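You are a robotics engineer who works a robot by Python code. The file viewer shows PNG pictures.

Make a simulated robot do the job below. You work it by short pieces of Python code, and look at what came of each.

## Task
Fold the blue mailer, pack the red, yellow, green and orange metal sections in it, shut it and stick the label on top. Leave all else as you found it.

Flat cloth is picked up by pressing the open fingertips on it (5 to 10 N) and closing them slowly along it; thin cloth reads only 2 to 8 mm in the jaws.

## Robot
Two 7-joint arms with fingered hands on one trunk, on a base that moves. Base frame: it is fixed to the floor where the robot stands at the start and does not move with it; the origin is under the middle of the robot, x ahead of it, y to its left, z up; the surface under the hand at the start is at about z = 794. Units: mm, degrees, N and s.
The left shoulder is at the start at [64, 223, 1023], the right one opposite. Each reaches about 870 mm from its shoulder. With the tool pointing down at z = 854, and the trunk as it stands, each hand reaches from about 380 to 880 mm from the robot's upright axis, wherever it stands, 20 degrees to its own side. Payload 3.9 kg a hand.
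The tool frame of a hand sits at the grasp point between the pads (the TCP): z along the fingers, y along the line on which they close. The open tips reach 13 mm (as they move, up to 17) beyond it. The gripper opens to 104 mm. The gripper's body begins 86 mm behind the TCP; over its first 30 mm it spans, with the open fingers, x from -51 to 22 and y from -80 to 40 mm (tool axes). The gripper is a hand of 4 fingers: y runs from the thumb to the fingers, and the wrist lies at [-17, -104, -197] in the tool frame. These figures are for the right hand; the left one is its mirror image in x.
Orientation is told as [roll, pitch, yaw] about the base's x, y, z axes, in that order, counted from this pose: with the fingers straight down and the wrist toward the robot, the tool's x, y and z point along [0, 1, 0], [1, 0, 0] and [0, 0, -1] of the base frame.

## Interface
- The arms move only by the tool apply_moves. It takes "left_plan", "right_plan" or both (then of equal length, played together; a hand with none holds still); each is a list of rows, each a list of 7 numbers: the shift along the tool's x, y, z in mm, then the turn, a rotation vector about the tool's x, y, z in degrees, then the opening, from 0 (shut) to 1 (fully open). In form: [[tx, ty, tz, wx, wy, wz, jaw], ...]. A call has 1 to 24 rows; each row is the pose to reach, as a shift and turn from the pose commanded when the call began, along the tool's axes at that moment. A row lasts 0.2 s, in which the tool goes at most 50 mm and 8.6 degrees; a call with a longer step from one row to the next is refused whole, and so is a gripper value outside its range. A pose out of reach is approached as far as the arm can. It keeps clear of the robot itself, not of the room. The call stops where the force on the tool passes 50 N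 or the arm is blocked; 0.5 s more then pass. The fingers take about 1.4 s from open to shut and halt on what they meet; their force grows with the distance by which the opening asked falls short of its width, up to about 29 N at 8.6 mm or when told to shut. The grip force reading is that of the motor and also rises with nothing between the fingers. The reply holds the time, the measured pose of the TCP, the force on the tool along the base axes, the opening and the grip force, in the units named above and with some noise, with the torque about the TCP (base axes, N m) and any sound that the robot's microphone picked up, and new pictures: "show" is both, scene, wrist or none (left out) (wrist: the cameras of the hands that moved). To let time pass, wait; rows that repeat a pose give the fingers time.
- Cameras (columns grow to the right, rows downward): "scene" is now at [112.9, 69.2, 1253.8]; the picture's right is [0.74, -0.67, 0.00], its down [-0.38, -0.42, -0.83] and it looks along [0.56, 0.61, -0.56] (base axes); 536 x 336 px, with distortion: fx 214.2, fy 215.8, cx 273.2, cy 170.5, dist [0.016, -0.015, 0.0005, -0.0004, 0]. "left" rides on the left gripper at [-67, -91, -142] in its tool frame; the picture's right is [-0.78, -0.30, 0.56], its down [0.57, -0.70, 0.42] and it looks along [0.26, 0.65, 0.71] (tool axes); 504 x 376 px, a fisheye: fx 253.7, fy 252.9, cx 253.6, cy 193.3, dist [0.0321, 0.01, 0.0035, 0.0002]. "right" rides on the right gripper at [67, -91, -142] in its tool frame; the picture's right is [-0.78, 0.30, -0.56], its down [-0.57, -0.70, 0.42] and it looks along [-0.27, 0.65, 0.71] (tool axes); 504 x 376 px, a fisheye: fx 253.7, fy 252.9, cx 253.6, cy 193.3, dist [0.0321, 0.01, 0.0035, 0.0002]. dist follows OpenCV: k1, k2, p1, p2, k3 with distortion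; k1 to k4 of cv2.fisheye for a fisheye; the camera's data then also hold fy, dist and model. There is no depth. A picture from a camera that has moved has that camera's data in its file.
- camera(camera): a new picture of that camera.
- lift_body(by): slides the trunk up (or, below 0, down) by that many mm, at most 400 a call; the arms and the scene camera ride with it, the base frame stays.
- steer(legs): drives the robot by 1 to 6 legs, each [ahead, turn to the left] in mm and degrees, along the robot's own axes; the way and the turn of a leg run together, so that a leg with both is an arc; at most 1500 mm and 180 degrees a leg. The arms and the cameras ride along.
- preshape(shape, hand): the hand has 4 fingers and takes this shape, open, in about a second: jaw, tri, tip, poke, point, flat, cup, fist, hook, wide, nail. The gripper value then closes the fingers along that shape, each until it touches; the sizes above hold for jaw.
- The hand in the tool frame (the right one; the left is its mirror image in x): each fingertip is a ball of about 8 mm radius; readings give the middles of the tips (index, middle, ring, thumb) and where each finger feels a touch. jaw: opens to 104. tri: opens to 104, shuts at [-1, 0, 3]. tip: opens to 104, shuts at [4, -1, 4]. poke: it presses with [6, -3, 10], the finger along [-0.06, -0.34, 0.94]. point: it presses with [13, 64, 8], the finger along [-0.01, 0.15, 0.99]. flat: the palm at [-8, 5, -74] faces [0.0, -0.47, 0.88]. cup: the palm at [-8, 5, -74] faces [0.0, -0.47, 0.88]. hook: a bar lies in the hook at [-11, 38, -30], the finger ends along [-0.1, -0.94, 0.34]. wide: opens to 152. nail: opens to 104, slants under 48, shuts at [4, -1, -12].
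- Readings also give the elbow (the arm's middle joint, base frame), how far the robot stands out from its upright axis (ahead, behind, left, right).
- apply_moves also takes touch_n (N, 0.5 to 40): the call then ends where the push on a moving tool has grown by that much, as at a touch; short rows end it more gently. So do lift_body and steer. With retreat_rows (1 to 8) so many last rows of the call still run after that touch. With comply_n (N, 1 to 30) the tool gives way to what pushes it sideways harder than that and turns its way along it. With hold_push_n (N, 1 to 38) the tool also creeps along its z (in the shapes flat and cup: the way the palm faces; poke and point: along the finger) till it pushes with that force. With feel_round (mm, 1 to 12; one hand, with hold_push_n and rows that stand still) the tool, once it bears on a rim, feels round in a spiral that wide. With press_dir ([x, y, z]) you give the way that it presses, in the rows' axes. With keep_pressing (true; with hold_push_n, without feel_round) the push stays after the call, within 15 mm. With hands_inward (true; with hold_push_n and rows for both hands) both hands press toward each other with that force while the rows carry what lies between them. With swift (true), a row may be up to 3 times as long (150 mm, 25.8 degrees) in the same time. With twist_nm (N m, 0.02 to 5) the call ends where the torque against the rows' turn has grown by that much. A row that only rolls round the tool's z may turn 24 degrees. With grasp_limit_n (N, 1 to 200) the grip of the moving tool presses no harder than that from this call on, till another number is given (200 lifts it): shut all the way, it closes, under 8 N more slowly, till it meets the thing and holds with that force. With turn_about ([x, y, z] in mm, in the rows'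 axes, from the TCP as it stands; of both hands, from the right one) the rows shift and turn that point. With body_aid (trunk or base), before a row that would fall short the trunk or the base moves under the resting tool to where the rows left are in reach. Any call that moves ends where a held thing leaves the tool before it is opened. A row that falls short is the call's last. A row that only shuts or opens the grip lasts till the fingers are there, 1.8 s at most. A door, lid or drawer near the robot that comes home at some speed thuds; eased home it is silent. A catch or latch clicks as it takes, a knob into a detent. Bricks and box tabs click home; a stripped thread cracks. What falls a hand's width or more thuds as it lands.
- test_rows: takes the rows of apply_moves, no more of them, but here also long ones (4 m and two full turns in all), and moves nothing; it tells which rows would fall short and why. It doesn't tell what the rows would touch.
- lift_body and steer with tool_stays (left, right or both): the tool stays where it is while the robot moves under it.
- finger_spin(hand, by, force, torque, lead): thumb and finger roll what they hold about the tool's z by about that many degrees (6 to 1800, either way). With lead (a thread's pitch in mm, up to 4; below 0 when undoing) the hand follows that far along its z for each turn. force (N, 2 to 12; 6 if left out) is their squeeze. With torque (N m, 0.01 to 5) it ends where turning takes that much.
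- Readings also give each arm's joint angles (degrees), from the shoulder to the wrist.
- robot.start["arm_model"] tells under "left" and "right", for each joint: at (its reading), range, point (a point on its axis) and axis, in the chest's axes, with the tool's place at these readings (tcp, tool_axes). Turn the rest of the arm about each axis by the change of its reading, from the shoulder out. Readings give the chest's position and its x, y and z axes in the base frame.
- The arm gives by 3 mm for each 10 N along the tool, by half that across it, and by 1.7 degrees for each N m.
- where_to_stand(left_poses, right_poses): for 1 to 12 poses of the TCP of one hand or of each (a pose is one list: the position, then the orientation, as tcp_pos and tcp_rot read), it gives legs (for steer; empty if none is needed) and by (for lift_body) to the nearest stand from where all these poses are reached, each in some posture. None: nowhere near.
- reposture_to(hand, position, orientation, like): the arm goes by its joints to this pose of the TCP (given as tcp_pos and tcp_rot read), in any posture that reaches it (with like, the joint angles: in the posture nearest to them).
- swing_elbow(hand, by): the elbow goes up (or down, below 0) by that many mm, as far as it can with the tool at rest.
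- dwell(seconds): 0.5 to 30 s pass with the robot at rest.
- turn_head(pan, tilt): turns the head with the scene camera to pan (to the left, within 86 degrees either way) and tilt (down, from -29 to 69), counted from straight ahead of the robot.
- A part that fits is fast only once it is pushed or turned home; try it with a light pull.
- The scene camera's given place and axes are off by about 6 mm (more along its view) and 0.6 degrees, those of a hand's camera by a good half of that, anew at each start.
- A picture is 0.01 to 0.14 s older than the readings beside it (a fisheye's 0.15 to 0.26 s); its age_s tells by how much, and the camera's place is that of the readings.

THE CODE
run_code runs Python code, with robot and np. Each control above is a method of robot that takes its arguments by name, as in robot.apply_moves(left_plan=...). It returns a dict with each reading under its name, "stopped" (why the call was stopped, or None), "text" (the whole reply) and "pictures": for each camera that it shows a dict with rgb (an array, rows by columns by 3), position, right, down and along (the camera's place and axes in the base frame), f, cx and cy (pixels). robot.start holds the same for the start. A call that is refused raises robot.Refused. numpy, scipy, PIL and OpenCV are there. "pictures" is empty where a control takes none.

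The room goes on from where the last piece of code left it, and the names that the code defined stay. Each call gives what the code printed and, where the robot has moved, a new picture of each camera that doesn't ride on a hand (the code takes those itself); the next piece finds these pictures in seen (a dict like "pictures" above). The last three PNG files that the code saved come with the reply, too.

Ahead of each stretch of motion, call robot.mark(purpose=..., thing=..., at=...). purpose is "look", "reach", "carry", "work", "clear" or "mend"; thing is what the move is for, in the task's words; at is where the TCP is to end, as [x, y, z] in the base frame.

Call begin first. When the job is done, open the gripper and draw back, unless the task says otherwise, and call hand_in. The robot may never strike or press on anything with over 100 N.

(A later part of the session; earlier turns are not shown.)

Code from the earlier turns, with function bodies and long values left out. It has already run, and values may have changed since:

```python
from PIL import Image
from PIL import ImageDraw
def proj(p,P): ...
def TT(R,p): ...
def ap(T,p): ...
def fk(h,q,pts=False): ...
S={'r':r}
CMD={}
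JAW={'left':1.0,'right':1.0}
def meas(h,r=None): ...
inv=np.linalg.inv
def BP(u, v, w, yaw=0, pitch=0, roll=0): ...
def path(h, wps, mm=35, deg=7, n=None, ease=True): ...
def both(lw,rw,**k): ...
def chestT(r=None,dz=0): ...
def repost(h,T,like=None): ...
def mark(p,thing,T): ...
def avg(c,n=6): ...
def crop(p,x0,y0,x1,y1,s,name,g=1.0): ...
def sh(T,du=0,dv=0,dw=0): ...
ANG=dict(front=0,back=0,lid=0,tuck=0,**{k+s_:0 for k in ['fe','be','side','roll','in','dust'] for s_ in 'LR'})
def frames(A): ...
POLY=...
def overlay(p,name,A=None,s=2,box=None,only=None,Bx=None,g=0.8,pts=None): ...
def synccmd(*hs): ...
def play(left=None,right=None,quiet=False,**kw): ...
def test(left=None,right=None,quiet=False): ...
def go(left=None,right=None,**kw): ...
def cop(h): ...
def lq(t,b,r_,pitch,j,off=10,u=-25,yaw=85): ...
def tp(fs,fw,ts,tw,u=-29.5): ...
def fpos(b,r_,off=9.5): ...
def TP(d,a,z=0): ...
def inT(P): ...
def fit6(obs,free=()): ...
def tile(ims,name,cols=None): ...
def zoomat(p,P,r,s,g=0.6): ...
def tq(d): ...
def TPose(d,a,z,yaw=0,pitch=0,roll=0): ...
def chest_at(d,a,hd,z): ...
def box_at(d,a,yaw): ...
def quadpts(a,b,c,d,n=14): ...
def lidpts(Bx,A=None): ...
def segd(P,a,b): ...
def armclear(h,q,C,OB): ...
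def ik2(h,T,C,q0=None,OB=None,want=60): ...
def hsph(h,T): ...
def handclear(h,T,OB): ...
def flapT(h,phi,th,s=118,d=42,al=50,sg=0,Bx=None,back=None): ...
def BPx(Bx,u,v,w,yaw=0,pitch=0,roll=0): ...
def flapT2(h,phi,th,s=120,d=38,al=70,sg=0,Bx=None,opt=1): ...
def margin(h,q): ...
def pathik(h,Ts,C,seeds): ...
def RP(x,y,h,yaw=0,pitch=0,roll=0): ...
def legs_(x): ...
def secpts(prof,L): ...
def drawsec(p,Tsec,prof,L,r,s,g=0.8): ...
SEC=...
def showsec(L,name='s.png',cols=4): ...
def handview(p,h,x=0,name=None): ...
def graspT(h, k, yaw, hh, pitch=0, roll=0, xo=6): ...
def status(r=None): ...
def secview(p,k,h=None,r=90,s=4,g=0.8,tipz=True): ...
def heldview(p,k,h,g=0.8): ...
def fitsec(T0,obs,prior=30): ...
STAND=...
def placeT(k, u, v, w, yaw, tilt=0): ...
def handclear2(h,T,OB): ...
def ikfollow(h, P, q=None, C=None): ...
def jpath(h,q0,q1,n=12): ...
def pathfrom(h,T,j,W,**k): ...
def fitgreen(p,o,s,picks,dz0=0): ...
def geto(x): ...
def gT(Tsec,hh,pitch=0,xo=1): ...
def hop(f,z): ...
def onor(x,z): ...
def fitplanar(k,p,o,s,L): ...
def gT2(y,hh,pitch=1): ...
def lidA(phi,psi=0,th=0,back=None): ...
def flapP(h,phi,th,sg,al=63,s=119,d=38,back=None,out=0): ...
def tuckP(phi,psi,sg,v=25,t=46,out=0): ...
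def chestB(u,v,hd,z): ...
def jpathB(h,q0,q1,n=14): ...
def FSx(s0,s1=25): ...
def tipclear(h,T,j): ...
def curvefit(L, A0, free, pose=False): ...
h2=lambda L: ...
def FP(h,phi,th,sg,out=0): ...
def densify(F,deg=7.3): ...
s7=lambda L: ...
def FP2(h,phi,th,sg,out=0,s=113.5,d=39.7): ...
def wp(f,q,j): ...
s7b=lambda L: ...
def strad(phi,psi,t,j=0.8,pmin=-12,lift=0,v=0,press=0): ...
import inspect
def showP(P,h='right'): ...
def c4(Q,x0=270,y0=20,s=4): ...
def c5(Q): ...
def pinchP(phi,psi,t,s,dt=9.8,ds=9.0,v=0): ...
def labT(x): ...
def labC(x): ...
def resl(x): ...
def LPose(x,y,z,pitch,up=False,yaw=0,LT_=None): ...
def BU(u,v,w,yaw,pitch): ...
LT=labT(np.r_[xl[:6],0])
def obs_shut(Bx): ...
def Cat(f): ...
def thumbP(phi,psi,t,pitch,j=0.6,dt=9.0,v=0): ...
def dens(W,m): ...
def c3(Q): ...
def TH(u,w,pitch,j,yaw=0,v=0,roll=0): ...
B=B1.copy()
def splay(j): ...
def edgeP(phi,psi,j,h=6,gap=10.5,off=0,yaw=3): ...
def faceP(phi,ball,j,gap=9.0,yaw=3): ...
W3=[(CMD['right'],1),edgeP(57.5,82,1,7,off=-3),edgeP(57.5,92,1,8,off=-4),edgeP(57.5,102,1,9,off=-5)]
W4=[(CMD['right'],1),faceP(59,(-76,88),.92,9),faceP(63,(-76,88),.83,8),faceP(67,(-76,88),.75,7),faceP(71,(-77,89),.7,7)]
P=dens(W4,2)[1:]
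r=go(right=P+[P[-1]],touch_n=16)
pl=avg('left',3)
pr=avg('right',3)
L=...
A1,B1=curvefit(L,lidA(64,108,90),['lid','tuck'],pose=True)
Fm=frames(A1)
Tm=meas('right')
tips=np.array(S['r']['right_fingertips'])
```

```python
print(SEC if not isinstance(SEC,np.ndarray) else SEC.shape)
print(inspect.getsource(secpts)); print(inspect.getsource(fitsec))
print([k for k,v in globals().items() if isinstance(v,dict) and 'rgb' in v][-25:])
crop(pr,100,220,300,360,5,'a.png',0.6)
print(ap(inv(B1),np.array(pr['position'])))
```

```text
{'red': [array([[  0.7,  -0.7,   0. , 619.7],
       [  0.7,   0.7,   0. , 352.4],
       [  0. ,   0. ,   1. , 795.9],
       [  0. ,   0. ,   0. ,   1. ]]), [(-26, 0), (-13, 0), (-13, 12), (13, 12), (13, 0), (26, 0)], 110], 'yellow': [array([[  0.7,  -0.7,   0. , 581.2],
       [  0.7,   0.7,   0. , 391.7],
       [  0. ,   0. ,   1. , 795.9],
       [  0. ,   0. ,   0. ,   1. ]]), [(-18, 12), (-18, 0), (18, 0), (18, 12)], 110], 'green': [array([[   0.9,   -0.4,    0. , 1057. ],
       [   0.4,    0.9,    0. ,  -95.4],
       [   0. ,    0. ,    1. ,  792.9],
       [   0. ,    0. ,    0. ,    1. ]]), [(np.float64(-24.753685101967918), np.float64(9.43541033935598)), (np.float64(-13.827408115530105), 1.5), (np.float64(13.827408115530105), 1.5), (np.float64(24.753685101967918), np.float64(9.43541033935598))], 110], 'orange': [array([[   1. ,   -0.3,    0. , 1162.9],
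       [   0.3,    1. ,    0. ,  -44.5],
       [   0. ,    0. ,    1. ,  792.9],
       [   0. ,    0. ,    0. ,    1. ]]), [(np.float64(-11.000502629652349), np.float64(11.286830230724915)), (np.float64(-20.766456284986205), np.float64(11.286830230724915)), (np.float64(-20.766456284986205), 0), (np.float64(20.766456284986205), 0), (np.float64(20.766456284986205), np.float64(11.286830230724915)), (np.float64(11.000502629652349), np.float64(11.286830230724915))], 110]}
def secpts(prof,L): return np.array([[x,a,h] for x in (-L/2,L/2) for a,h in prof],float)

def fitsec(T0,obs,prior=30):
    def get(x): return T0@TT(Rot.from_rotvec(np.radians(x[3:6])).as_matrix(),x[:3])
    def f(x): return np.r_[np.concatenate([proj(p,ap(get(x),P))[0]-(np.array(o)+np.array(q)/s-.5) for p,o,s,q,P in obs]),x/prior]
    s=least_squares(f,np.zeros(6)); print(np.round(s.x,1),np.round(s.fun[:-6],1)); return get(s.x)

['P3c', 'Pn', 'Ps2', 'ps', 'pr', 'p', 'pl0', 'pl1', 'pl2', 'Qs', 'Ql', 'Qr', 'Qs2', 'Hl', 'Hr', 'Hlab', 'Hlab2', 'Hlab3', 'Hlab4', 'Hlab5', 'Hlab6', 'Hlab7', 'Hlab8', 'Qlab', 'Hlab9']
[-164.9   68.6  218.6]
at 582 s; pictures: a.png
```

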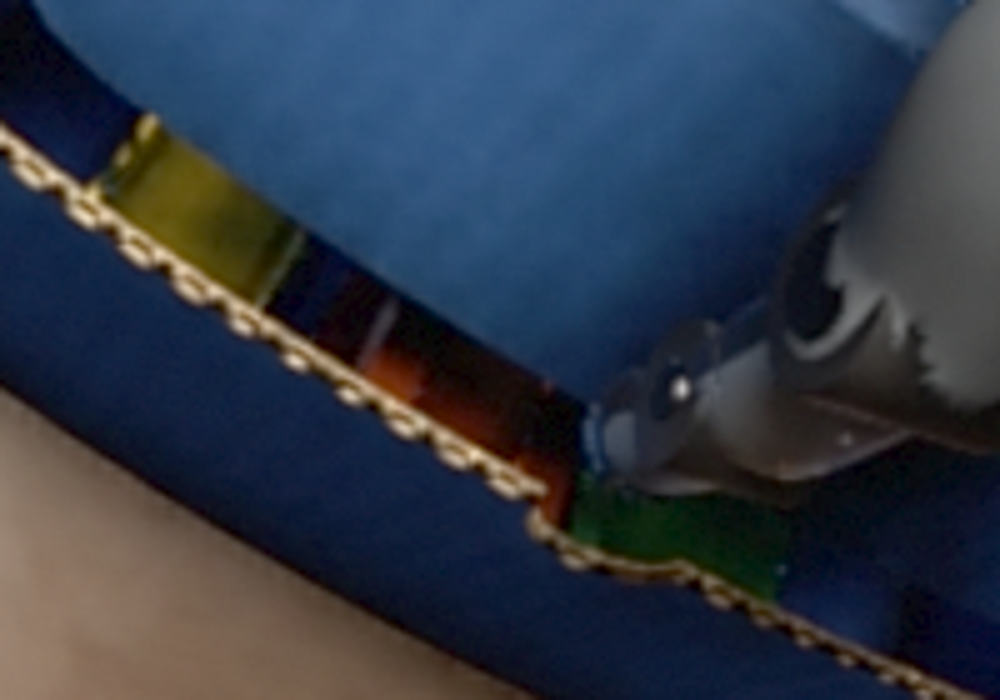

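```python
B=B1.copy(); ANG.update({k:A1[k] for k in ('back','lid','tuck')})
W5=[(CMD['right'],JAW['right']),(BP(-29,4,98,3,15),.72),(BP(-37,4,99,3,8.5),.83),(BP(-48,4,96,3,2),.85),(BP(-62,4,86,3,0),.85)]
showP(W5)
P=dens(W5,2)[1:]
mark('work','blue mailer',P[-1][0])
r=go(right=P+[P[-1]]*2,touch_n=22)
pl=avg('left',3); pr=avg('right',3); ps=avg('scene',3)
Tm=meas('right'); print([None if t is None else ap(inv(B)@Tm,t).round(1) for t in r.get('right_touch',[])])
overlay(pl,'a.png',lidA(90,85,90),s=2,only=('lid','back','sideL')); overlay(pr,'b.png',lidA(90,85,90),s=3,box=(40,100,400,376),only=('lid','front'))
```

```text
[-29.   4. 104.] pitch 16.5 j 0.7 thumb [-72.   2.  89.] fing [ 14.   7. 113.]
[-29.   4.  98.] pitch 15.0 j 0.72 thumb [-73.   2.  84.] fing [ 15.   6. 106.]
[-37.   4.  99.] pitch 8.5 j 0.83 thumb [-88.   1.  90.] fing [ 13.   7. 102.]
[-48.   4.  96.] pitch 2.0 j 0.85 thumb [-101.    1.   93.] fing [ 3.  7. 94.]
[-62.   4.  86.] pitch 0.0 j 0.85 thumb [-115.    1.   84.] fing [-11.   7.  82.]
t 584.9 stopped: None
  > left_mean force: [-0.23, 0.19, 0.07]
  > right_mean force: [0.84, 1.57, 6.9]
  > right_touch: [-, [-10.4, 55.8, 12.0], -, -]
  > right joints allow a turn about the tool's z of: [290.0, -120.0]
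  right B [-59.7   3.8  88.8] [-0.3 -1.2  3.2] F [1.8 0.  7.8] M [ -6. -47.   1.] w 88.2 gf 0.1 err [3.6 1.3] q [ 110   16 -105  115 -130   62  -64]
[None, array([-3.2, -3.5, 78. ]), None, None]
at 585 s; pictures: scene, a.png, b.png
```

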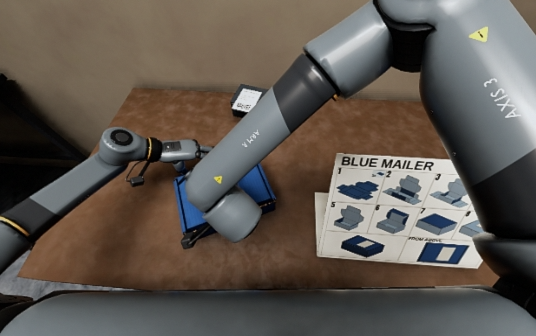

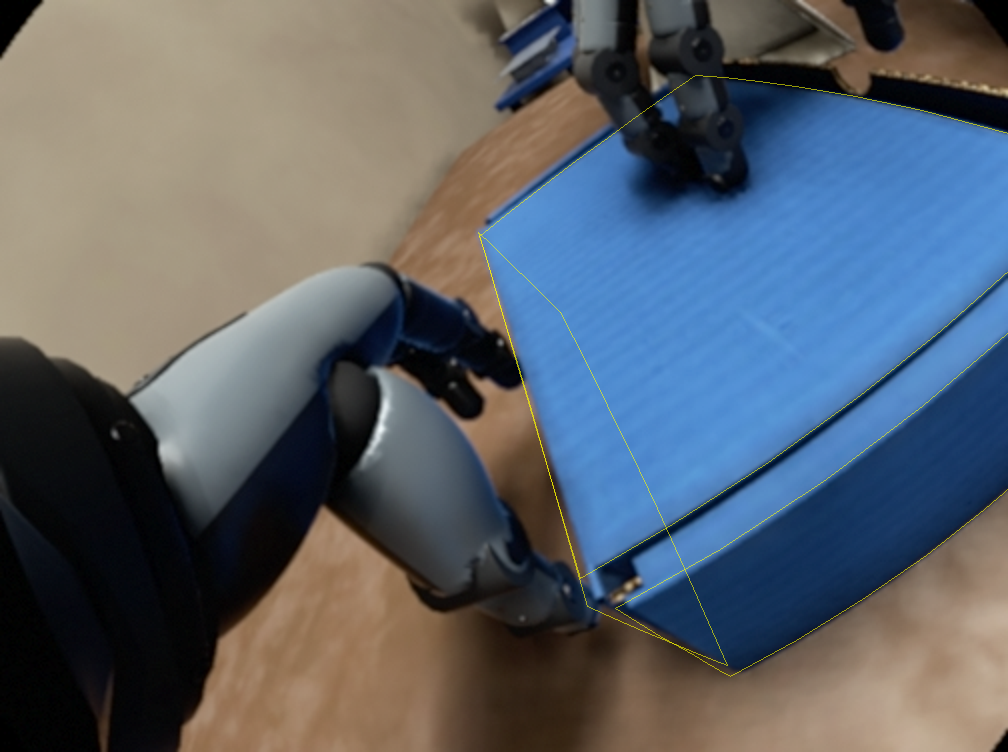

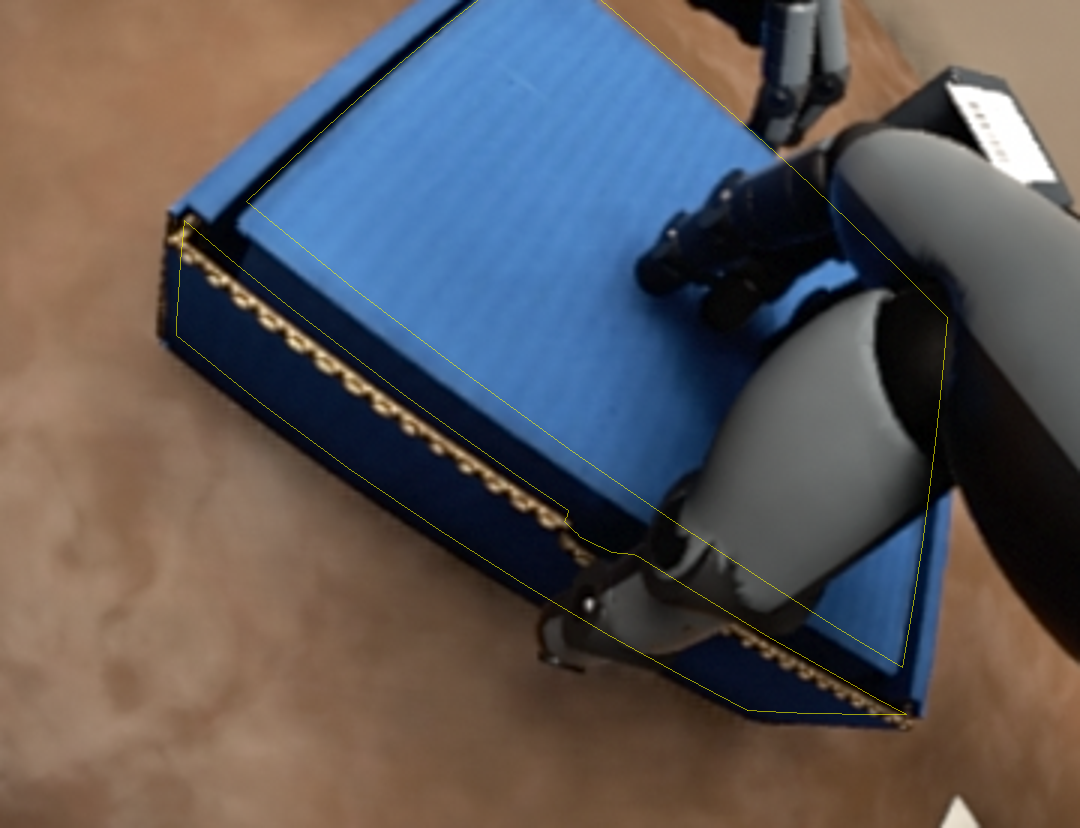

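```python
mark('work','blue mailer',sh(CMD['right'],0,0,-4))
r=play(right=[(CMD['right'],.85)]*7,hold_push_n=14)
pl0=avg('left',2)
T=BP(-62,-8,125,6,2)
mark('clear','blue mailer',T)
r=go(right=path('right',[sh(CMD['right'],0,0,14),T],mm=12))
pl=avg('left',3); pr=avg('right',3)
overlay(pl0,'c.png',lidA(90,85,90),s=2,only=('lid','back','sideL'))
overlay(pl,'a.png',lidA(90,85,90),s=2,only=('lid','back','sideL')); overlay(pr,'b.png',lidA(90,85,90),s=3,box=(40,60,400,376),only=('lid','front'))
```

```text
t 586.5 stopped: None
  > left_mean force: [0.06, 0.06, -0.07]
  > right_mean force: [1.71, 0.68, 12.62]
  > right_touch: [-, [-10.4, 56.1, 12.3], -, -]
  > right joints allow a turn about the tool's z of: [290.0, -120.0]
  right B [-60.    4.   88.3] [-0.3 -1.6  3. ] F [ 1.2 -0.5 14.4] M [-15. -80.   0.] w 88.4 gf 0.0 err [5.6 1.6] q [ 110   16 -105  115 -130   62  -63]
t 587.9 stopped: None
  > right joints allow a turn about the tool's z of: [290.0, -120.0]
  right B [-61.2  -8.4 124.9] [-0.2 -1.9  5.9] F [ 0.4 -0.9 -0.1] M [-1.  1.  2.] w 89.8 gf 0.1 err [0.9 0.3] q [ 114   22 -104  120 -128   60  -67]
at 588 s; pictures: scene, c.png, a.png, b.png
```

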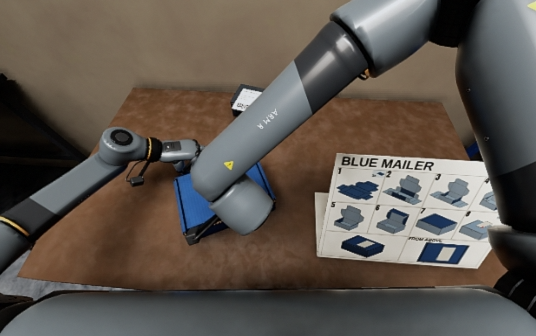

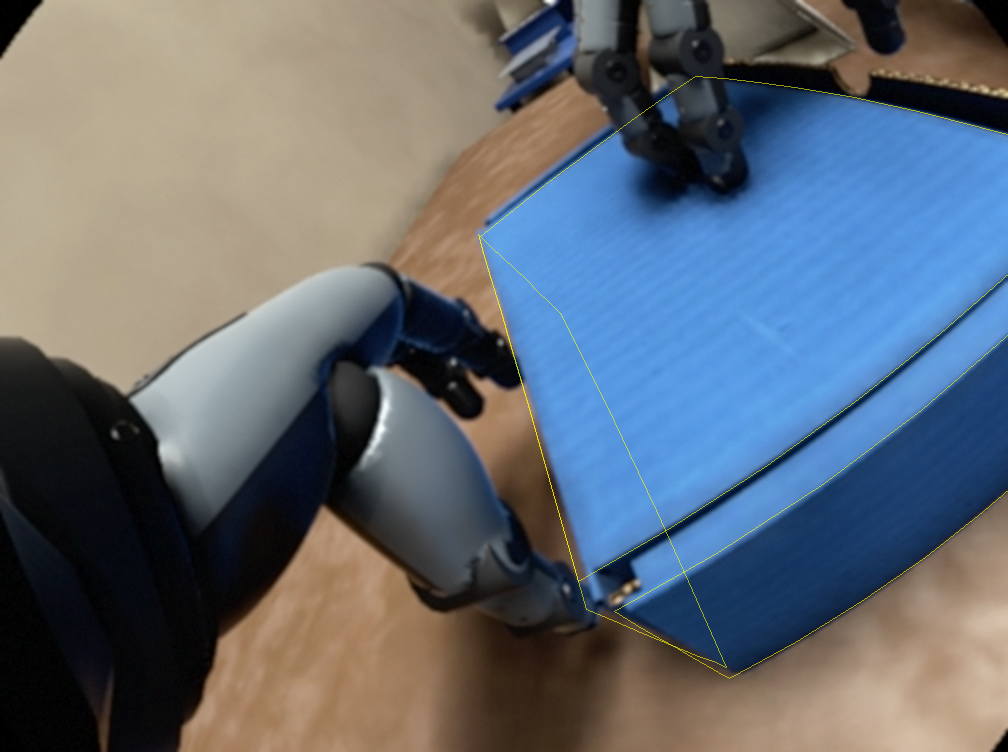

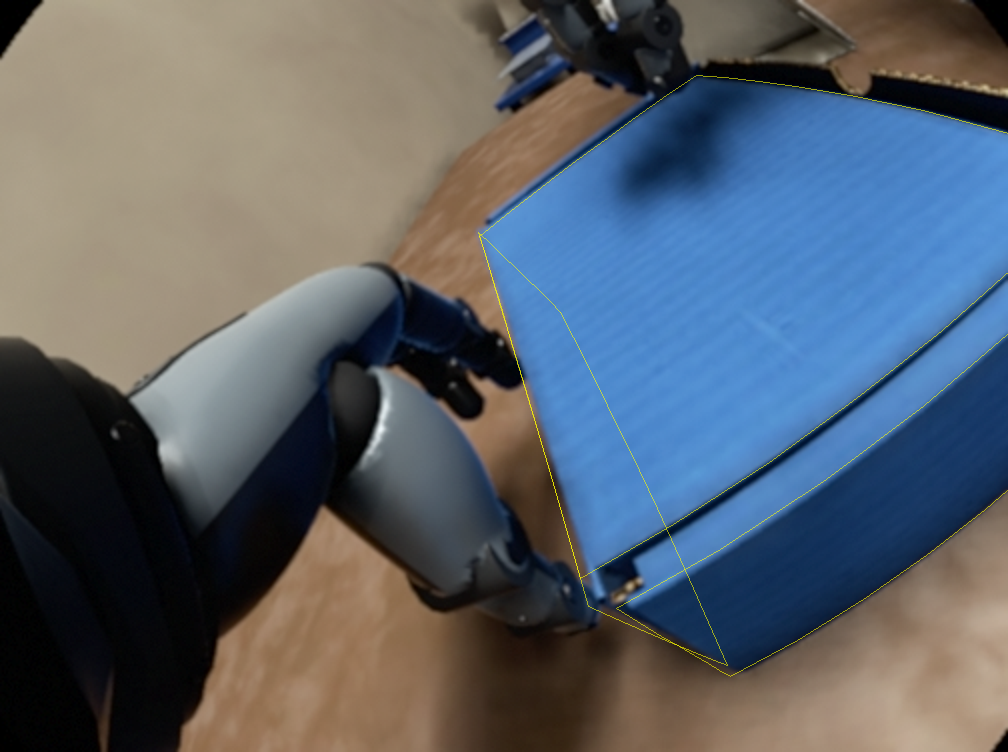

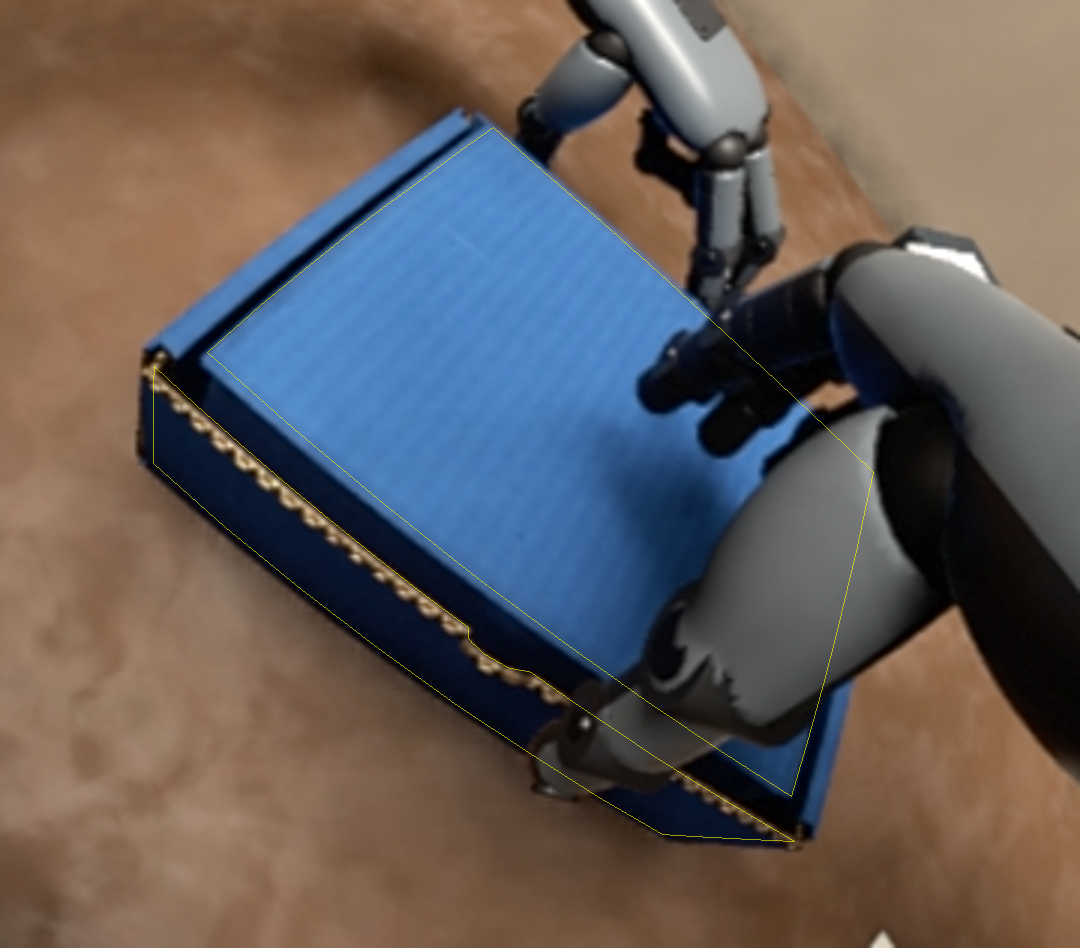

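```python
def c3b(Q): return [(40+a/3,60+b/3) for a,b in Q]
crop(pl,252,0,504,376,4,'a.png',0.7)
crop(pr,60,80,300,300,5,'b.png',0.7)
ps=avg('scene',3); crop(ps,150,130,300,260,6,'c.png',0.7)
```

```text
at 588 s; pictures: a.png, b.png, c.png
```

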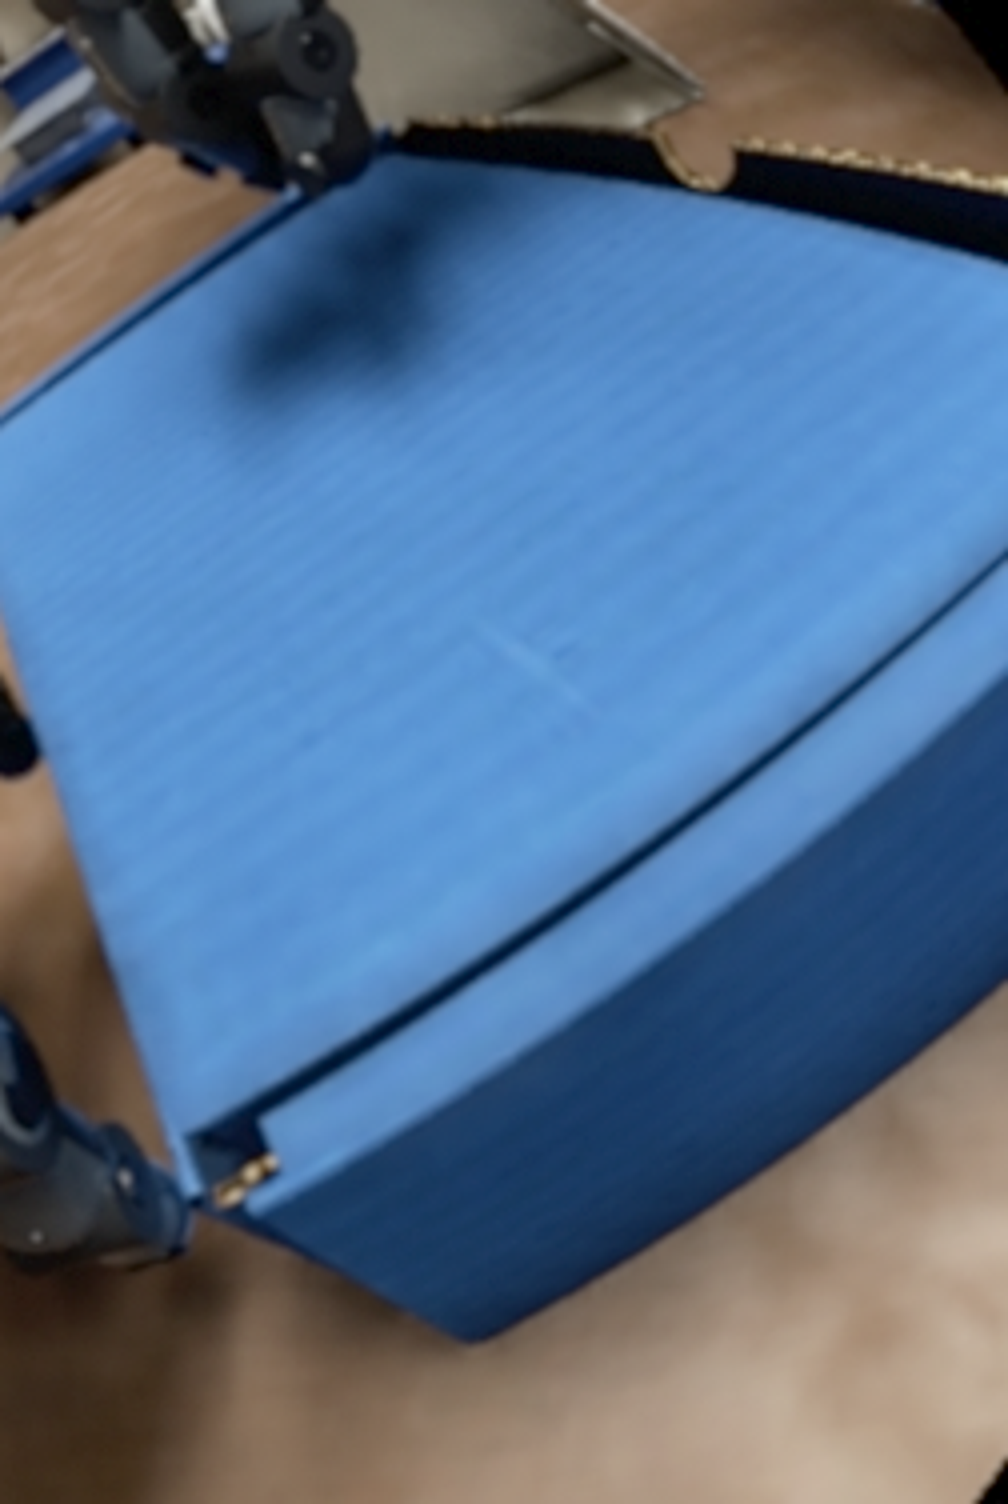

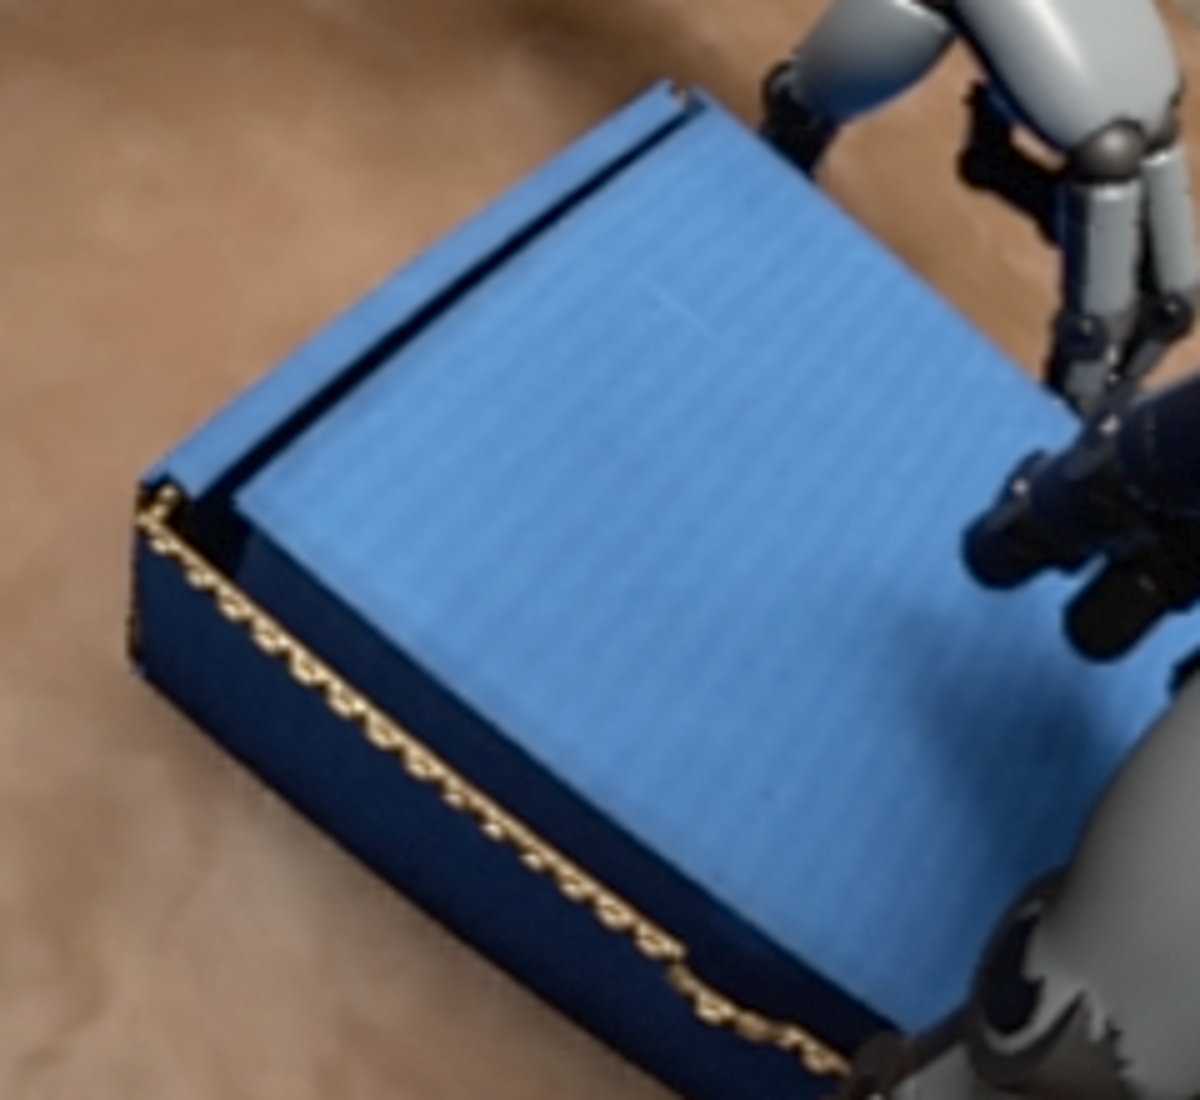

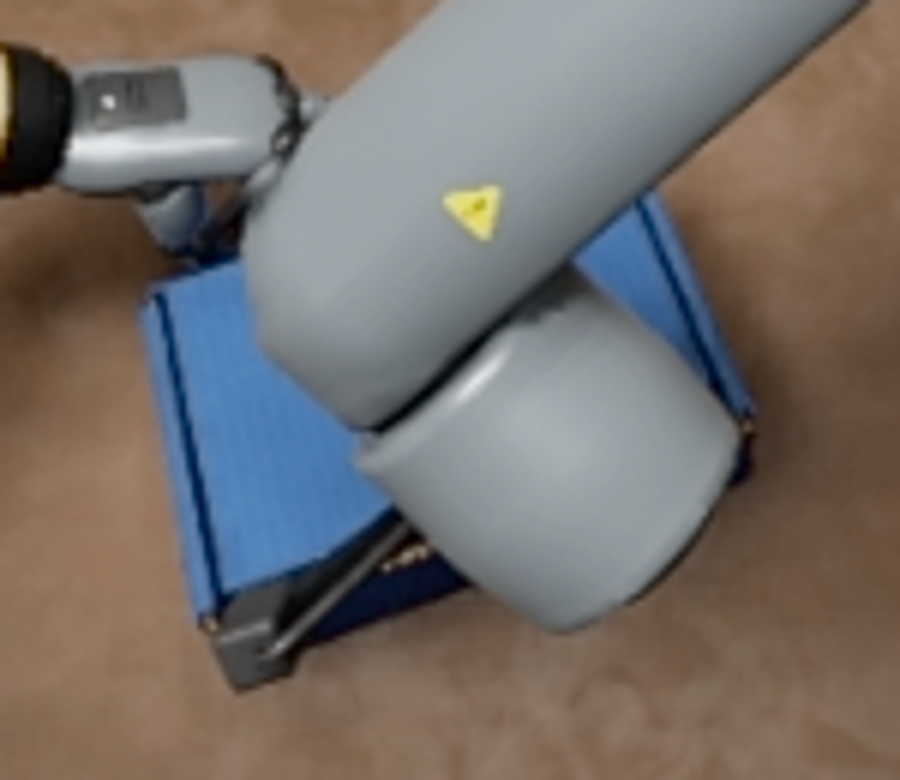

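```python
ps=avg('scene',8)
crop(ps,320,195,500,275,8,'a.png',1.0)
def cb(Q): return [(60+a/5,80+b/5) for a,b in Q]
def ca(Q): return [(252+a/4,b/4) for a,b in Q]
def cs(Q): return [(150+a/6,130+b/6) for a,b in Q]
L=[(pr,cb([(238,497)]),'lid',[(316,114)]),
   (pr,cb([(400,625),(650,828),(880,1005)]),'lid',[(317,-113),(317,113)]),
   (pr,cb([(760,135),(900,260),(1050,398)]),'lid',[(156.5,-113),(156.5,113)]),
   (pr,cb([(230,600),(420,765),(600,910),(820,1058)]),'front',[(-157,-120),(-157,120)]),
   (pr,cb([(130,662)]),'base',[(-82,124)]),
   (pr,cb([(250,757),(450,925),(650,1075)]),'base',[(-82,124),(-82,-124)]),
   (pl,ca([(472,1343)]),'base',[(81,125)]),(pl,ca([(700,1215),(990,995)]),'base',[(80.5,125),(-80.5,125)]),
   (pl,ca([(30,700),(100,920),(160,1100)]),'lid',[(156.5,-113),(156.5,113)]),
   (pl,ca([(450,160),(700,193),(950,248)]),'lid',[(317,-113),(317,113)]),
   (pl,ca([(450,122),(620,127),(800,152),(980,178)]),'front',[(-157,-120),(-157,120)]),
   (pl,ca([(300,1075),(600,870),(900,640)]),'lid',[(157.5,114),(316,114)]),
   (pl,ca([(50,388),(250,238)]),'lid',[(157.5,-114),(316,-114)]),
  ]
A1,B1=curvefit(L,lidA(91,85,90),['back','front','lid'],pose=True)
print('phi',A1['lid']+A1['back']-90); Fm=frames(A1); print(ap(Fm['lid'],[[157.5,0,0],[316,0,0]]).round(1))
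```

```text
{'back': np.float64(85.6), 'front': np.float64(84.4), 'lid': np.float64(94.5)} [-0.9 -1.3  0.5] [ 0.4  0.5  3.1  2.8  1.4  2.1  1.5  0.7  1.7  1.1  0.3  1.6  1.7  3.1  2.6  1.5  0.5 -1.6  2.   0.4  0.   2.   2.3  3.3  1.4  1.4  1.8  0.9  2.6  2.1  3.9
  0.2  1.2  0.3  0.9  1. ]
phi 90.14338287878206
[[ 86.3   0.   79.8]
 [-72.2   0.   79.4]]
at 588 s; pictures: a.png
```

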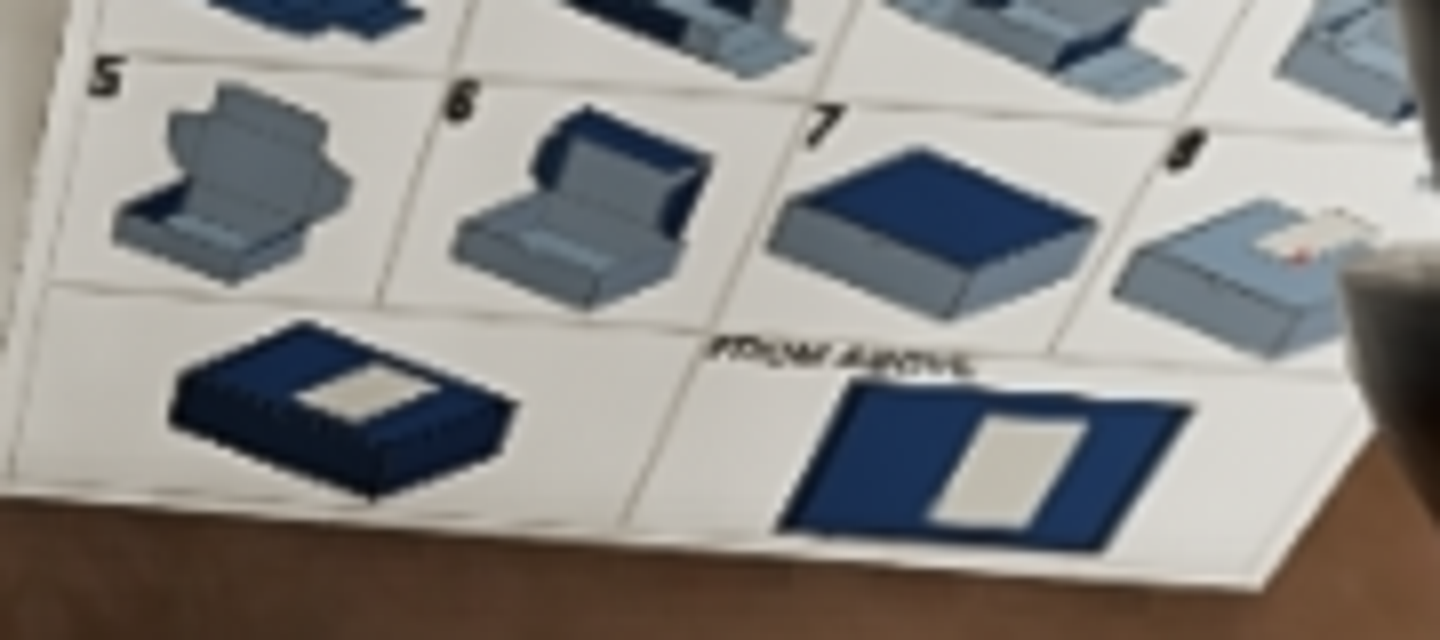

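```python
B=B1.copy(); ANG.update({k:A1[k] for k in ('back','lid','front')}); ANG['tuck']=83
Ash=dict(ANG); OB=obs_shut(B)
DISP=ap(LT,np.array([[x,y,z] for x in np.linspace(30,135,8) for y in np.linspace(-58,58,8) for z in (-1,-38,-74)]))
print('label in B',ap(inv(B),LT[:3,3]).round(), 'stand corner',ap(inv(B),STAND)[np.argmax(ap(inv(B),STAND)[:,1]+ap(inv(B),STAND)[:,2])].round())
Tpg=LPose(-38,0,36,50)
WL=[(BP(135,35,105,-85,20),.7),(BP(190,-35,130,-62,36),.5),(Tpg,.35)]
Tw=BP(5,-125,215,55,3)
WR=[(BP(-45,-50,170,22,2),.65),(Tw,.35)]
pp=both(WL,WR,mm=35,deg=6.5); print(len(pp['left']))
oL=ikfollow('left',pp['left']); oR=ikfollow('right',pp['right']); C=chestT()
def armsph(h,q):
    T,Pj=fk(h,q,True); Pj=ap(C,Pj); c=[Pj[3]+(Pj[5]-Pj[3])*t for t in np.linspace(0,1,6)]; return np.array(c),np.full(6,48.)
def handsgap(TL,TR,qL,qR):
    a=[np.concatenate(x) for x in zip(hsph('left',TL),armsph('left',qL))]; b=[np.concatenate(x) for x in zip(hsph('right',TR),armsph('right',qR))]
    return round((np.linalg.norm(a[0][:,None]-b[0][None],axis=2)-a[1][:,None]-b[1][None]).min())
for (TL,jl),(TR,jr),l,r_ in zip(pp['left'],pp['right'],oL,oR):
    print(l[0].round(),round(l[2]),handclear2('left',TL,OB)[0],'|',r_[0].round(),round(r_[2]),handclear2('right',TR,OB)[0],'gap',handsgap(TL,TR,l[0],r_[0]))
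test(**pp)
for T in (LPose(12,0,0,50),LPose(12,0,0,54),LPose(57,0,82,50)):
    q,e,c=ikfollow('left',[(T,0)],oL[-1][0])[0]; print(q.round(),round(e),round(c),handclear2('left',T,OB),handsgap(T,Tw,q,oR[-1][0]))
```

```text
label in B [ 285. -140.   76.] stand corner [-102. -252.  262.]
12
[  8.  64. -29.  92. -61.  48.  99.] 77 19 | [ 114.   25. -104.  122. -128.   57.  -70.] 151 73 gap 91
[  8.  65. -26.  94. -59.  47. 102.] 101 42 | [ 116.   30. -105.  124. -128.   52.  -75.] 145 86 gap 94
[  7.  64. -25.  95. -58.  43. 104.] 108 54 | [ 117.   35. -107.  125. -127.   46.  -82.] 133 98 gap 100
[  7.  62. -25.  95. -59.  38. 105.] 104 59 | [ 119.   40. -108.  125. -125.   40.  -89.] 120 110 gap 109
[  7.  60. -25.  96. -59.  32. 106.] 100 64 | [ 120.   43. -111.  125. -123.   34.  -97.] 108 117 gap 112
[  7.  57. -25.  96. -60.  26. 108.] 96 69 | [ 122.   45. -114.  123. -119.   26. -106.] 97 109 gap 100
[  7.  55. -26.  97. -60.  19. 109.] 92 74 | [ 125.   46. -120.  121. -111.   18. -117.] 89 101 gap 88
[  8.  50. -27.  95. -62.  13. 108.] 82 70 | [ 127.   48. -126.  118.  -92.   10. -142.] 83 96 gap 78
[  9.  45. -28.  93. -64.   7. 106.] 70 56 | [ 113.   57. -116.  117.  -80.   17. -169.] 80 93 gap 72
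[  9.  36. -26.  90. -66.   2. 102.] 55 44 | [  95.   61.  -96.  117.  -90.   31. -171.] 82 93 gap 72
[  8.  23. -20.  85. -69.   2.  93.] 37 31 | [ 100.   61. -101.  118.  -90.   27. -171.] 83 95 gap 79
[  8.  13. -14.  82. -70.   4.  84.] 25 24 | [ 104.   61. -104.  118.  -90.   25. -171.] 82 94 gap 85
test 12 ['every row is in reach']
[ 16.  -2.  -2.  65. -62.  13.  60.] 0 0 (11, np.int64(3), 'box') 112
[ 16.  -1.  -6.  66. -36.  12.  36.] 0 -13 (6, np.int64(3), 'box') 123
[ 27.  16. -20.  66. -65.  -1.  89.] 0 65 (94, np.int64(3), 'box') 73
at 588 s; pictures: scene
```

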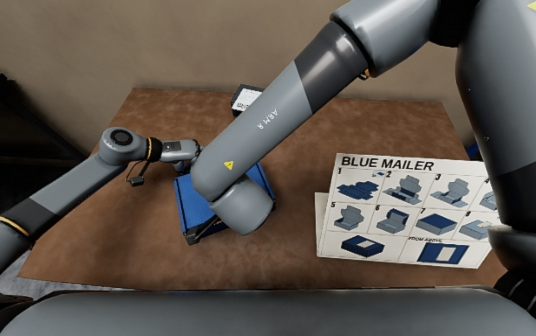

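```python
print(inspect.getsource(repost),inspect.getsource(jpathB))
qL=np.array(S['r']['left_joint angles']); qR=np.array(S['r']['right_joint angles'])
Tw=BP(35,-165,225,80,6)
for seed in ([114,22,-131,86,-136,-22,-113],[120,40,-135,100,-135,-20,-118]):
    qw,e,c=ik2('right',Tw,C,seed,OB); print('wait',qw.round(),round(e),round(c),handclear2('right',Tw,OB))
for T in (BP(40,-19,90,85,5),BP(0,-19,90,85,5),BP(-45,-19,90,85,5)):
    q,e,c=ikfollow('right',[(T,0)],qw)[0]; print('press',q.round(),round(e),round(c),handclear2('right',T,np.array(STAND)))
qg,e,c=ik2('left',LPose(12,0,0,51),C,[40,41,-63,64,-89,-26,155],OB,want=30); print('grasp',qg.round(),round(e),round(c),handclear2('left',LPose(12,0,0,51),OB))
qp,e,c=ikfollow('left',[(Tpg,0)],qg)[0]; print('pre',qp.round(),round(e),round(c))
o=ikfollow('left',pathfrom('left',Tpg,.35,[LPose(-10,0,6,51),LPose(12,0,0,51),LPose(57,0,82,51),BP(120,-20,180,-18,52),BP(-20,-19,150,0,52),BP(-40,-19,98,0,54)],mm=30),qp)
PP=pathfrom('left',Tpg,.35,[LPose(-10,0,6,51),LPose(12,0,0,51),LPose(57,0,82,51),BP(120,-20,180,-18,52),BP(-20,-19,150,0,52),BP(-40,-19,98,0,54)],mm=30)
for (q,e,c),(T,j) in zip(o,PP): print((inv(B)@T)[:3,3].round(),q.round(),round(e),round(c),handclear2('left',T,OB)[0],handsgap(T,Tw,q,qw))
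print('press gap',handsgap(PP[-1][0],BP(35,-19,90,85,5),o[-1][0],qw))
```

```text
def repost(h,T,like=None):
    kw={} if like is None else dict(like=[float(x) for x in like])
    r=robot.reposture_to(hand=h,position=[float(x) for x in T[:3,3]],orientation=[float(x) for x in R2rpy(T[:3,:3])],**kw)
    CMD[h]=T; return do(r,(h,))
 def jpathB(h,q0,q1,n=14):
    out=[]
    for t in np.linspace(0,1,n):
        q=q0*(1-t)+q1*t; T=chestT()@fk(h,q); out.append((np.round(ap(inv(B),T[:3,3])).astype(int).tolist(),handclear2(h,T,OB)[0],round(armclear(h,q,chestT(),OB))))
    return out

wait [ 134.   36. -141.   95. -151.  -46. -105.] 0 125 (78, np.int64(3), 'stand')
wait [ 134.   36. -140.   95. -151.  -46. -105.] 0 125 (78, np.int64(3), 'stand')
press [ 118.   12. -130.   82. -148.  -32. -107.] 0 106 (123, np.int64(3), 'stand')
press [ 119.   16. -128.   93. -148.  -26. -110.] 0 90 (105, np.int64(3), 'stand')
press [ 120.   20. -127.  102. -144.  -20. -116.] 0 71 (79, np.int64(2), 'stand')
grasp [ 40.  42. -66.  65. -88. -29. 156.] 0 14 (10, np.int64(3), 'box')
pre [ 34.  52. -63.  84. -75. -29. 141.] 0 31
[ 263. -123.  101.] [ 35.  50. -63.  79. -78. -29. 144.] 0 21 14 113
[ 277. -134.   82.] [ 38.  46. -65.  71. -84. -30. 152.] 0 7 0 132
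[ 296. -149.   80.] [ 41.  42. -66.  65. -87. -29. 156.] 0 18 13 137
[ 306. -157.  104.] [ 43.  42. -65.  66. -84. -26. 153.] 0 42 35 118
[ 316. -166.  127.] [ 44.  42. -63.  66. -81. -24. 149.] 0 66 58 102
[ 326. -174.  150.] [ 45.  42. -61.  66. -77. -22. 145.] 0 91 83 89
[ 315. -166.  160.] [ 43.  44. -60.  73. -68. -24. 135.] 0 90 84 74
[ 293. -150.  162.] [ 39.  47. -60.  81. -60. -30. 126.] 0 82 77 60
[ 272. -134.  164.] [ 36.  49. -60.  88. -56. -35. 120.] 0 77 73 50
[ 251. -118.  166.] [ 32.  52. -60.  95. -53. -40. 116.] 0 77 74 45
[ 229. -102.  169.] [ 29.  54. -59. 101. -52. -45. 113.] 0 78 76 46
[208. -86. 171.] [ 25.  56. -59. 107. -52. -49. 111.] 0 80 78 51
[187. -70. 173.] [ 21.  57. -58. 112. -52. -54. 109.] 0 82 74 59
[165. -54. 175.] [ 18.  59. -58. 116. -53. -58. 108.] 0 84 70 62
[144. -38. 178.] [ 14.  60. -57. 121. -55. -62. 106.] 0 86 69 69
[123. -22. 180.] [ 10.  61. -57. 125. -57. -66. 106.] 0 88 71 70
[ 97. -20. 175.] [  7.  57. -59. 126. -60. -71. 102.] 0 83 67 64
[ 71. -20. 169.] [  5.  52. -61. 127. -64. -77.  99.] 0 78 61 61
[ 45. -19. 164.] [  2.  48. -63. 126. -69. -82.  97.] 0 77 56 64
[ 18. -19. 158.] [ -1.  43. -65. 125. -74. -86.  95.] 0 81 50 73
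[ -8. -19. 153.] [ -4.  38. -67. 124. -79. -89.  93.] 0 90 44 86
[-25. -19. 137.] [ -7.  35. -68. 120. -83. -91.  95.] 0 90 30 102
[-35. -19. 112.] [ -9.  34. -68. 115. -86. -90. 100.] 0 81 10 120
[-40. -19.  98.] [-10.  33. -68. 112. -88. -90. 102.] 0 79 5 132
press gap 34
at 588 s; pictures: none, as the robot has not moved
```

```python
print(jpathB('right',qR,qw,10))
PIT=48
def LZ(x,z,back=0,y=0): return LPose(x,y,z,PIT)@TT(np.eye(3),[0,0,-back])
qg,e,c=ik2('left',LZ(16,3),C,[40,41,-63,64,-89,-26,155],OB,want=40); print('grasp',qg.round(),round(e),round(c),handclear2('left',LZ(16,3),OB))
Tpg=LZ(16,3,62); qp,e,c=ikfollow('left',[(Tpg,0)],qg)[0]; print('pre',qp.round(),round(e),round(c),ap(inv(LT),Tpg[:3,3]))
PL1=path('left',[(BP(132,36,108,-86,19),.45)],mm=25)
q1=ikfollow('left',PL1)[-1][0]; print(q1.round())
print(jpathB('left',q1,qp,10))
print([handsgap(C@fk('left',q1*(1-t)+qp*t),Tw,q1*(1-t)+qp*t,qw) for t in np.linspace(0,1,6)])
print([handsgap(CMD['left'],C@fk('right',qR*(1-t)+qw*t),qL,qR*(1-t)+qw*t) for t in np.linspace(0,1,6)])
```

```text
[([-61, -8, 125], 66, 152), ([-36, -7, 122], 64, 138), ([-13, -11, 123], 66, 123), ([7, -19, 129], 72, 107), ([23, -32, 138], 81, 94), ([35, -50, 150], 86, 86), ([43, -72, 165], 88, 88), ([45, -99, 182], 78, 99), ([43, -130, 202], 65, 110), ([35, -165, 225], 78, 125)]
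grasp [ 38.  40. -59.  66. -88. -22. 151.] 0 28 (19, np.int64(3), 'box')
pre [ 32.  50. -58.  84. -69. -25. 133.] 0 48 [-30.1  -0.   44.5]
[  9.  67. -26.  95. -59.  47. 103.]
[([132, 36, 108], 53, 114), ([153, 16, 100], 55, 103), ([173, -4, 94], 60, 95), ([192, -22, 91], 67, 88), ([209, -41, 89], 59, 83), ([224, -58, 90], 52, 78), ([237, -75, 94], 46, 72), ([248, -91, 100], 42, 65), ([256, -106, 109], 40, 56), ([262, -121, 121], 39, 48)]
[131, 140, 153, 131, 107, 89]
[91, 52, 39, 56, 100, 165]
at 588 s; pictures: none, as the robot has not moved
```

```python
mark('clear','blue mailer',Tw)
repost('right',Tw,qw); synccmd('right')
mark('reach','label',Tpg)
go(left=PL1)
repost('left',Tpg,qp); synccmd('left')
pl=avg('left',4); pr=avg('right',4); ps=avg('scene',4)
def labov(p,name,s,box=None,g=0.8,LT_=None):
    H,W=p['rgb'].shape[:2]; x0,y0,x1,y1=box or (0,0,W,H)
    im=Image.fromarray((255*(p['rgb'][y0:y1,x0:x1]/255.)**g).astype(np.uint8)).resize(((x1-x0)*s,(y1-y0)*s),Image.BICUBIC); d=ImageDraw.Draw(im,'RGBA')
    q=np.array([[0,38,0],[0,-38,0],[114,-38,0],[114,38,0],[0,38,0]],float); q=np.concatenate([np.linspace(a,b,8) for a,b in zip(q[:-1],q[1:])])
    d.line([tuple(x) for x in (proj(p,ap(LT if LT_ is None else LT_,q))-[x0-.5,y0-.5])*s],fill=(255,0,0,200)); im.save(name)
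labov(pl,'a.png',2); labov(pr,'b.png',2); labov(ps,'c.png',6,(180,60,320,170))
```

```text
t 590.7 stopped: None
  right B [  35.1 -165.2  224.5] [ 0.1 -6.1 80. ] F [ 0.1 -0.   0. ] M [-2.  1.  1.] w 89.8 gf 0.0 err [0.6 0.1] q [ 134   36 -141   95 -151  -47 -106]
t 591.8 stopped: None
  > left joints allow a turn about the tool's z of: [310.0, -30.0]
  left B [132.4  36.5 105.9] [  0.  -18.7 -86.1] F [ 0.3 -0.1  0.9] M [ 1.  3. -1.] w 54.2 gf 4.0 err [2.2 0.3] q [  9  66 -25  94 -61  48 104]
t 594.0 stopped: None
  left B [ 261.  -121.8  121.5] [ -0.1 -48.  -39.6] F [ 0.4 -0.5  0.3] M [-0. -1.  3.] w 46.2 gf 0.1 err [1.2 0.2] q [ 30  48 -54  84 -70 -23 130]
at 594 s; pictures: scene, a.png, b.png, c.png
```

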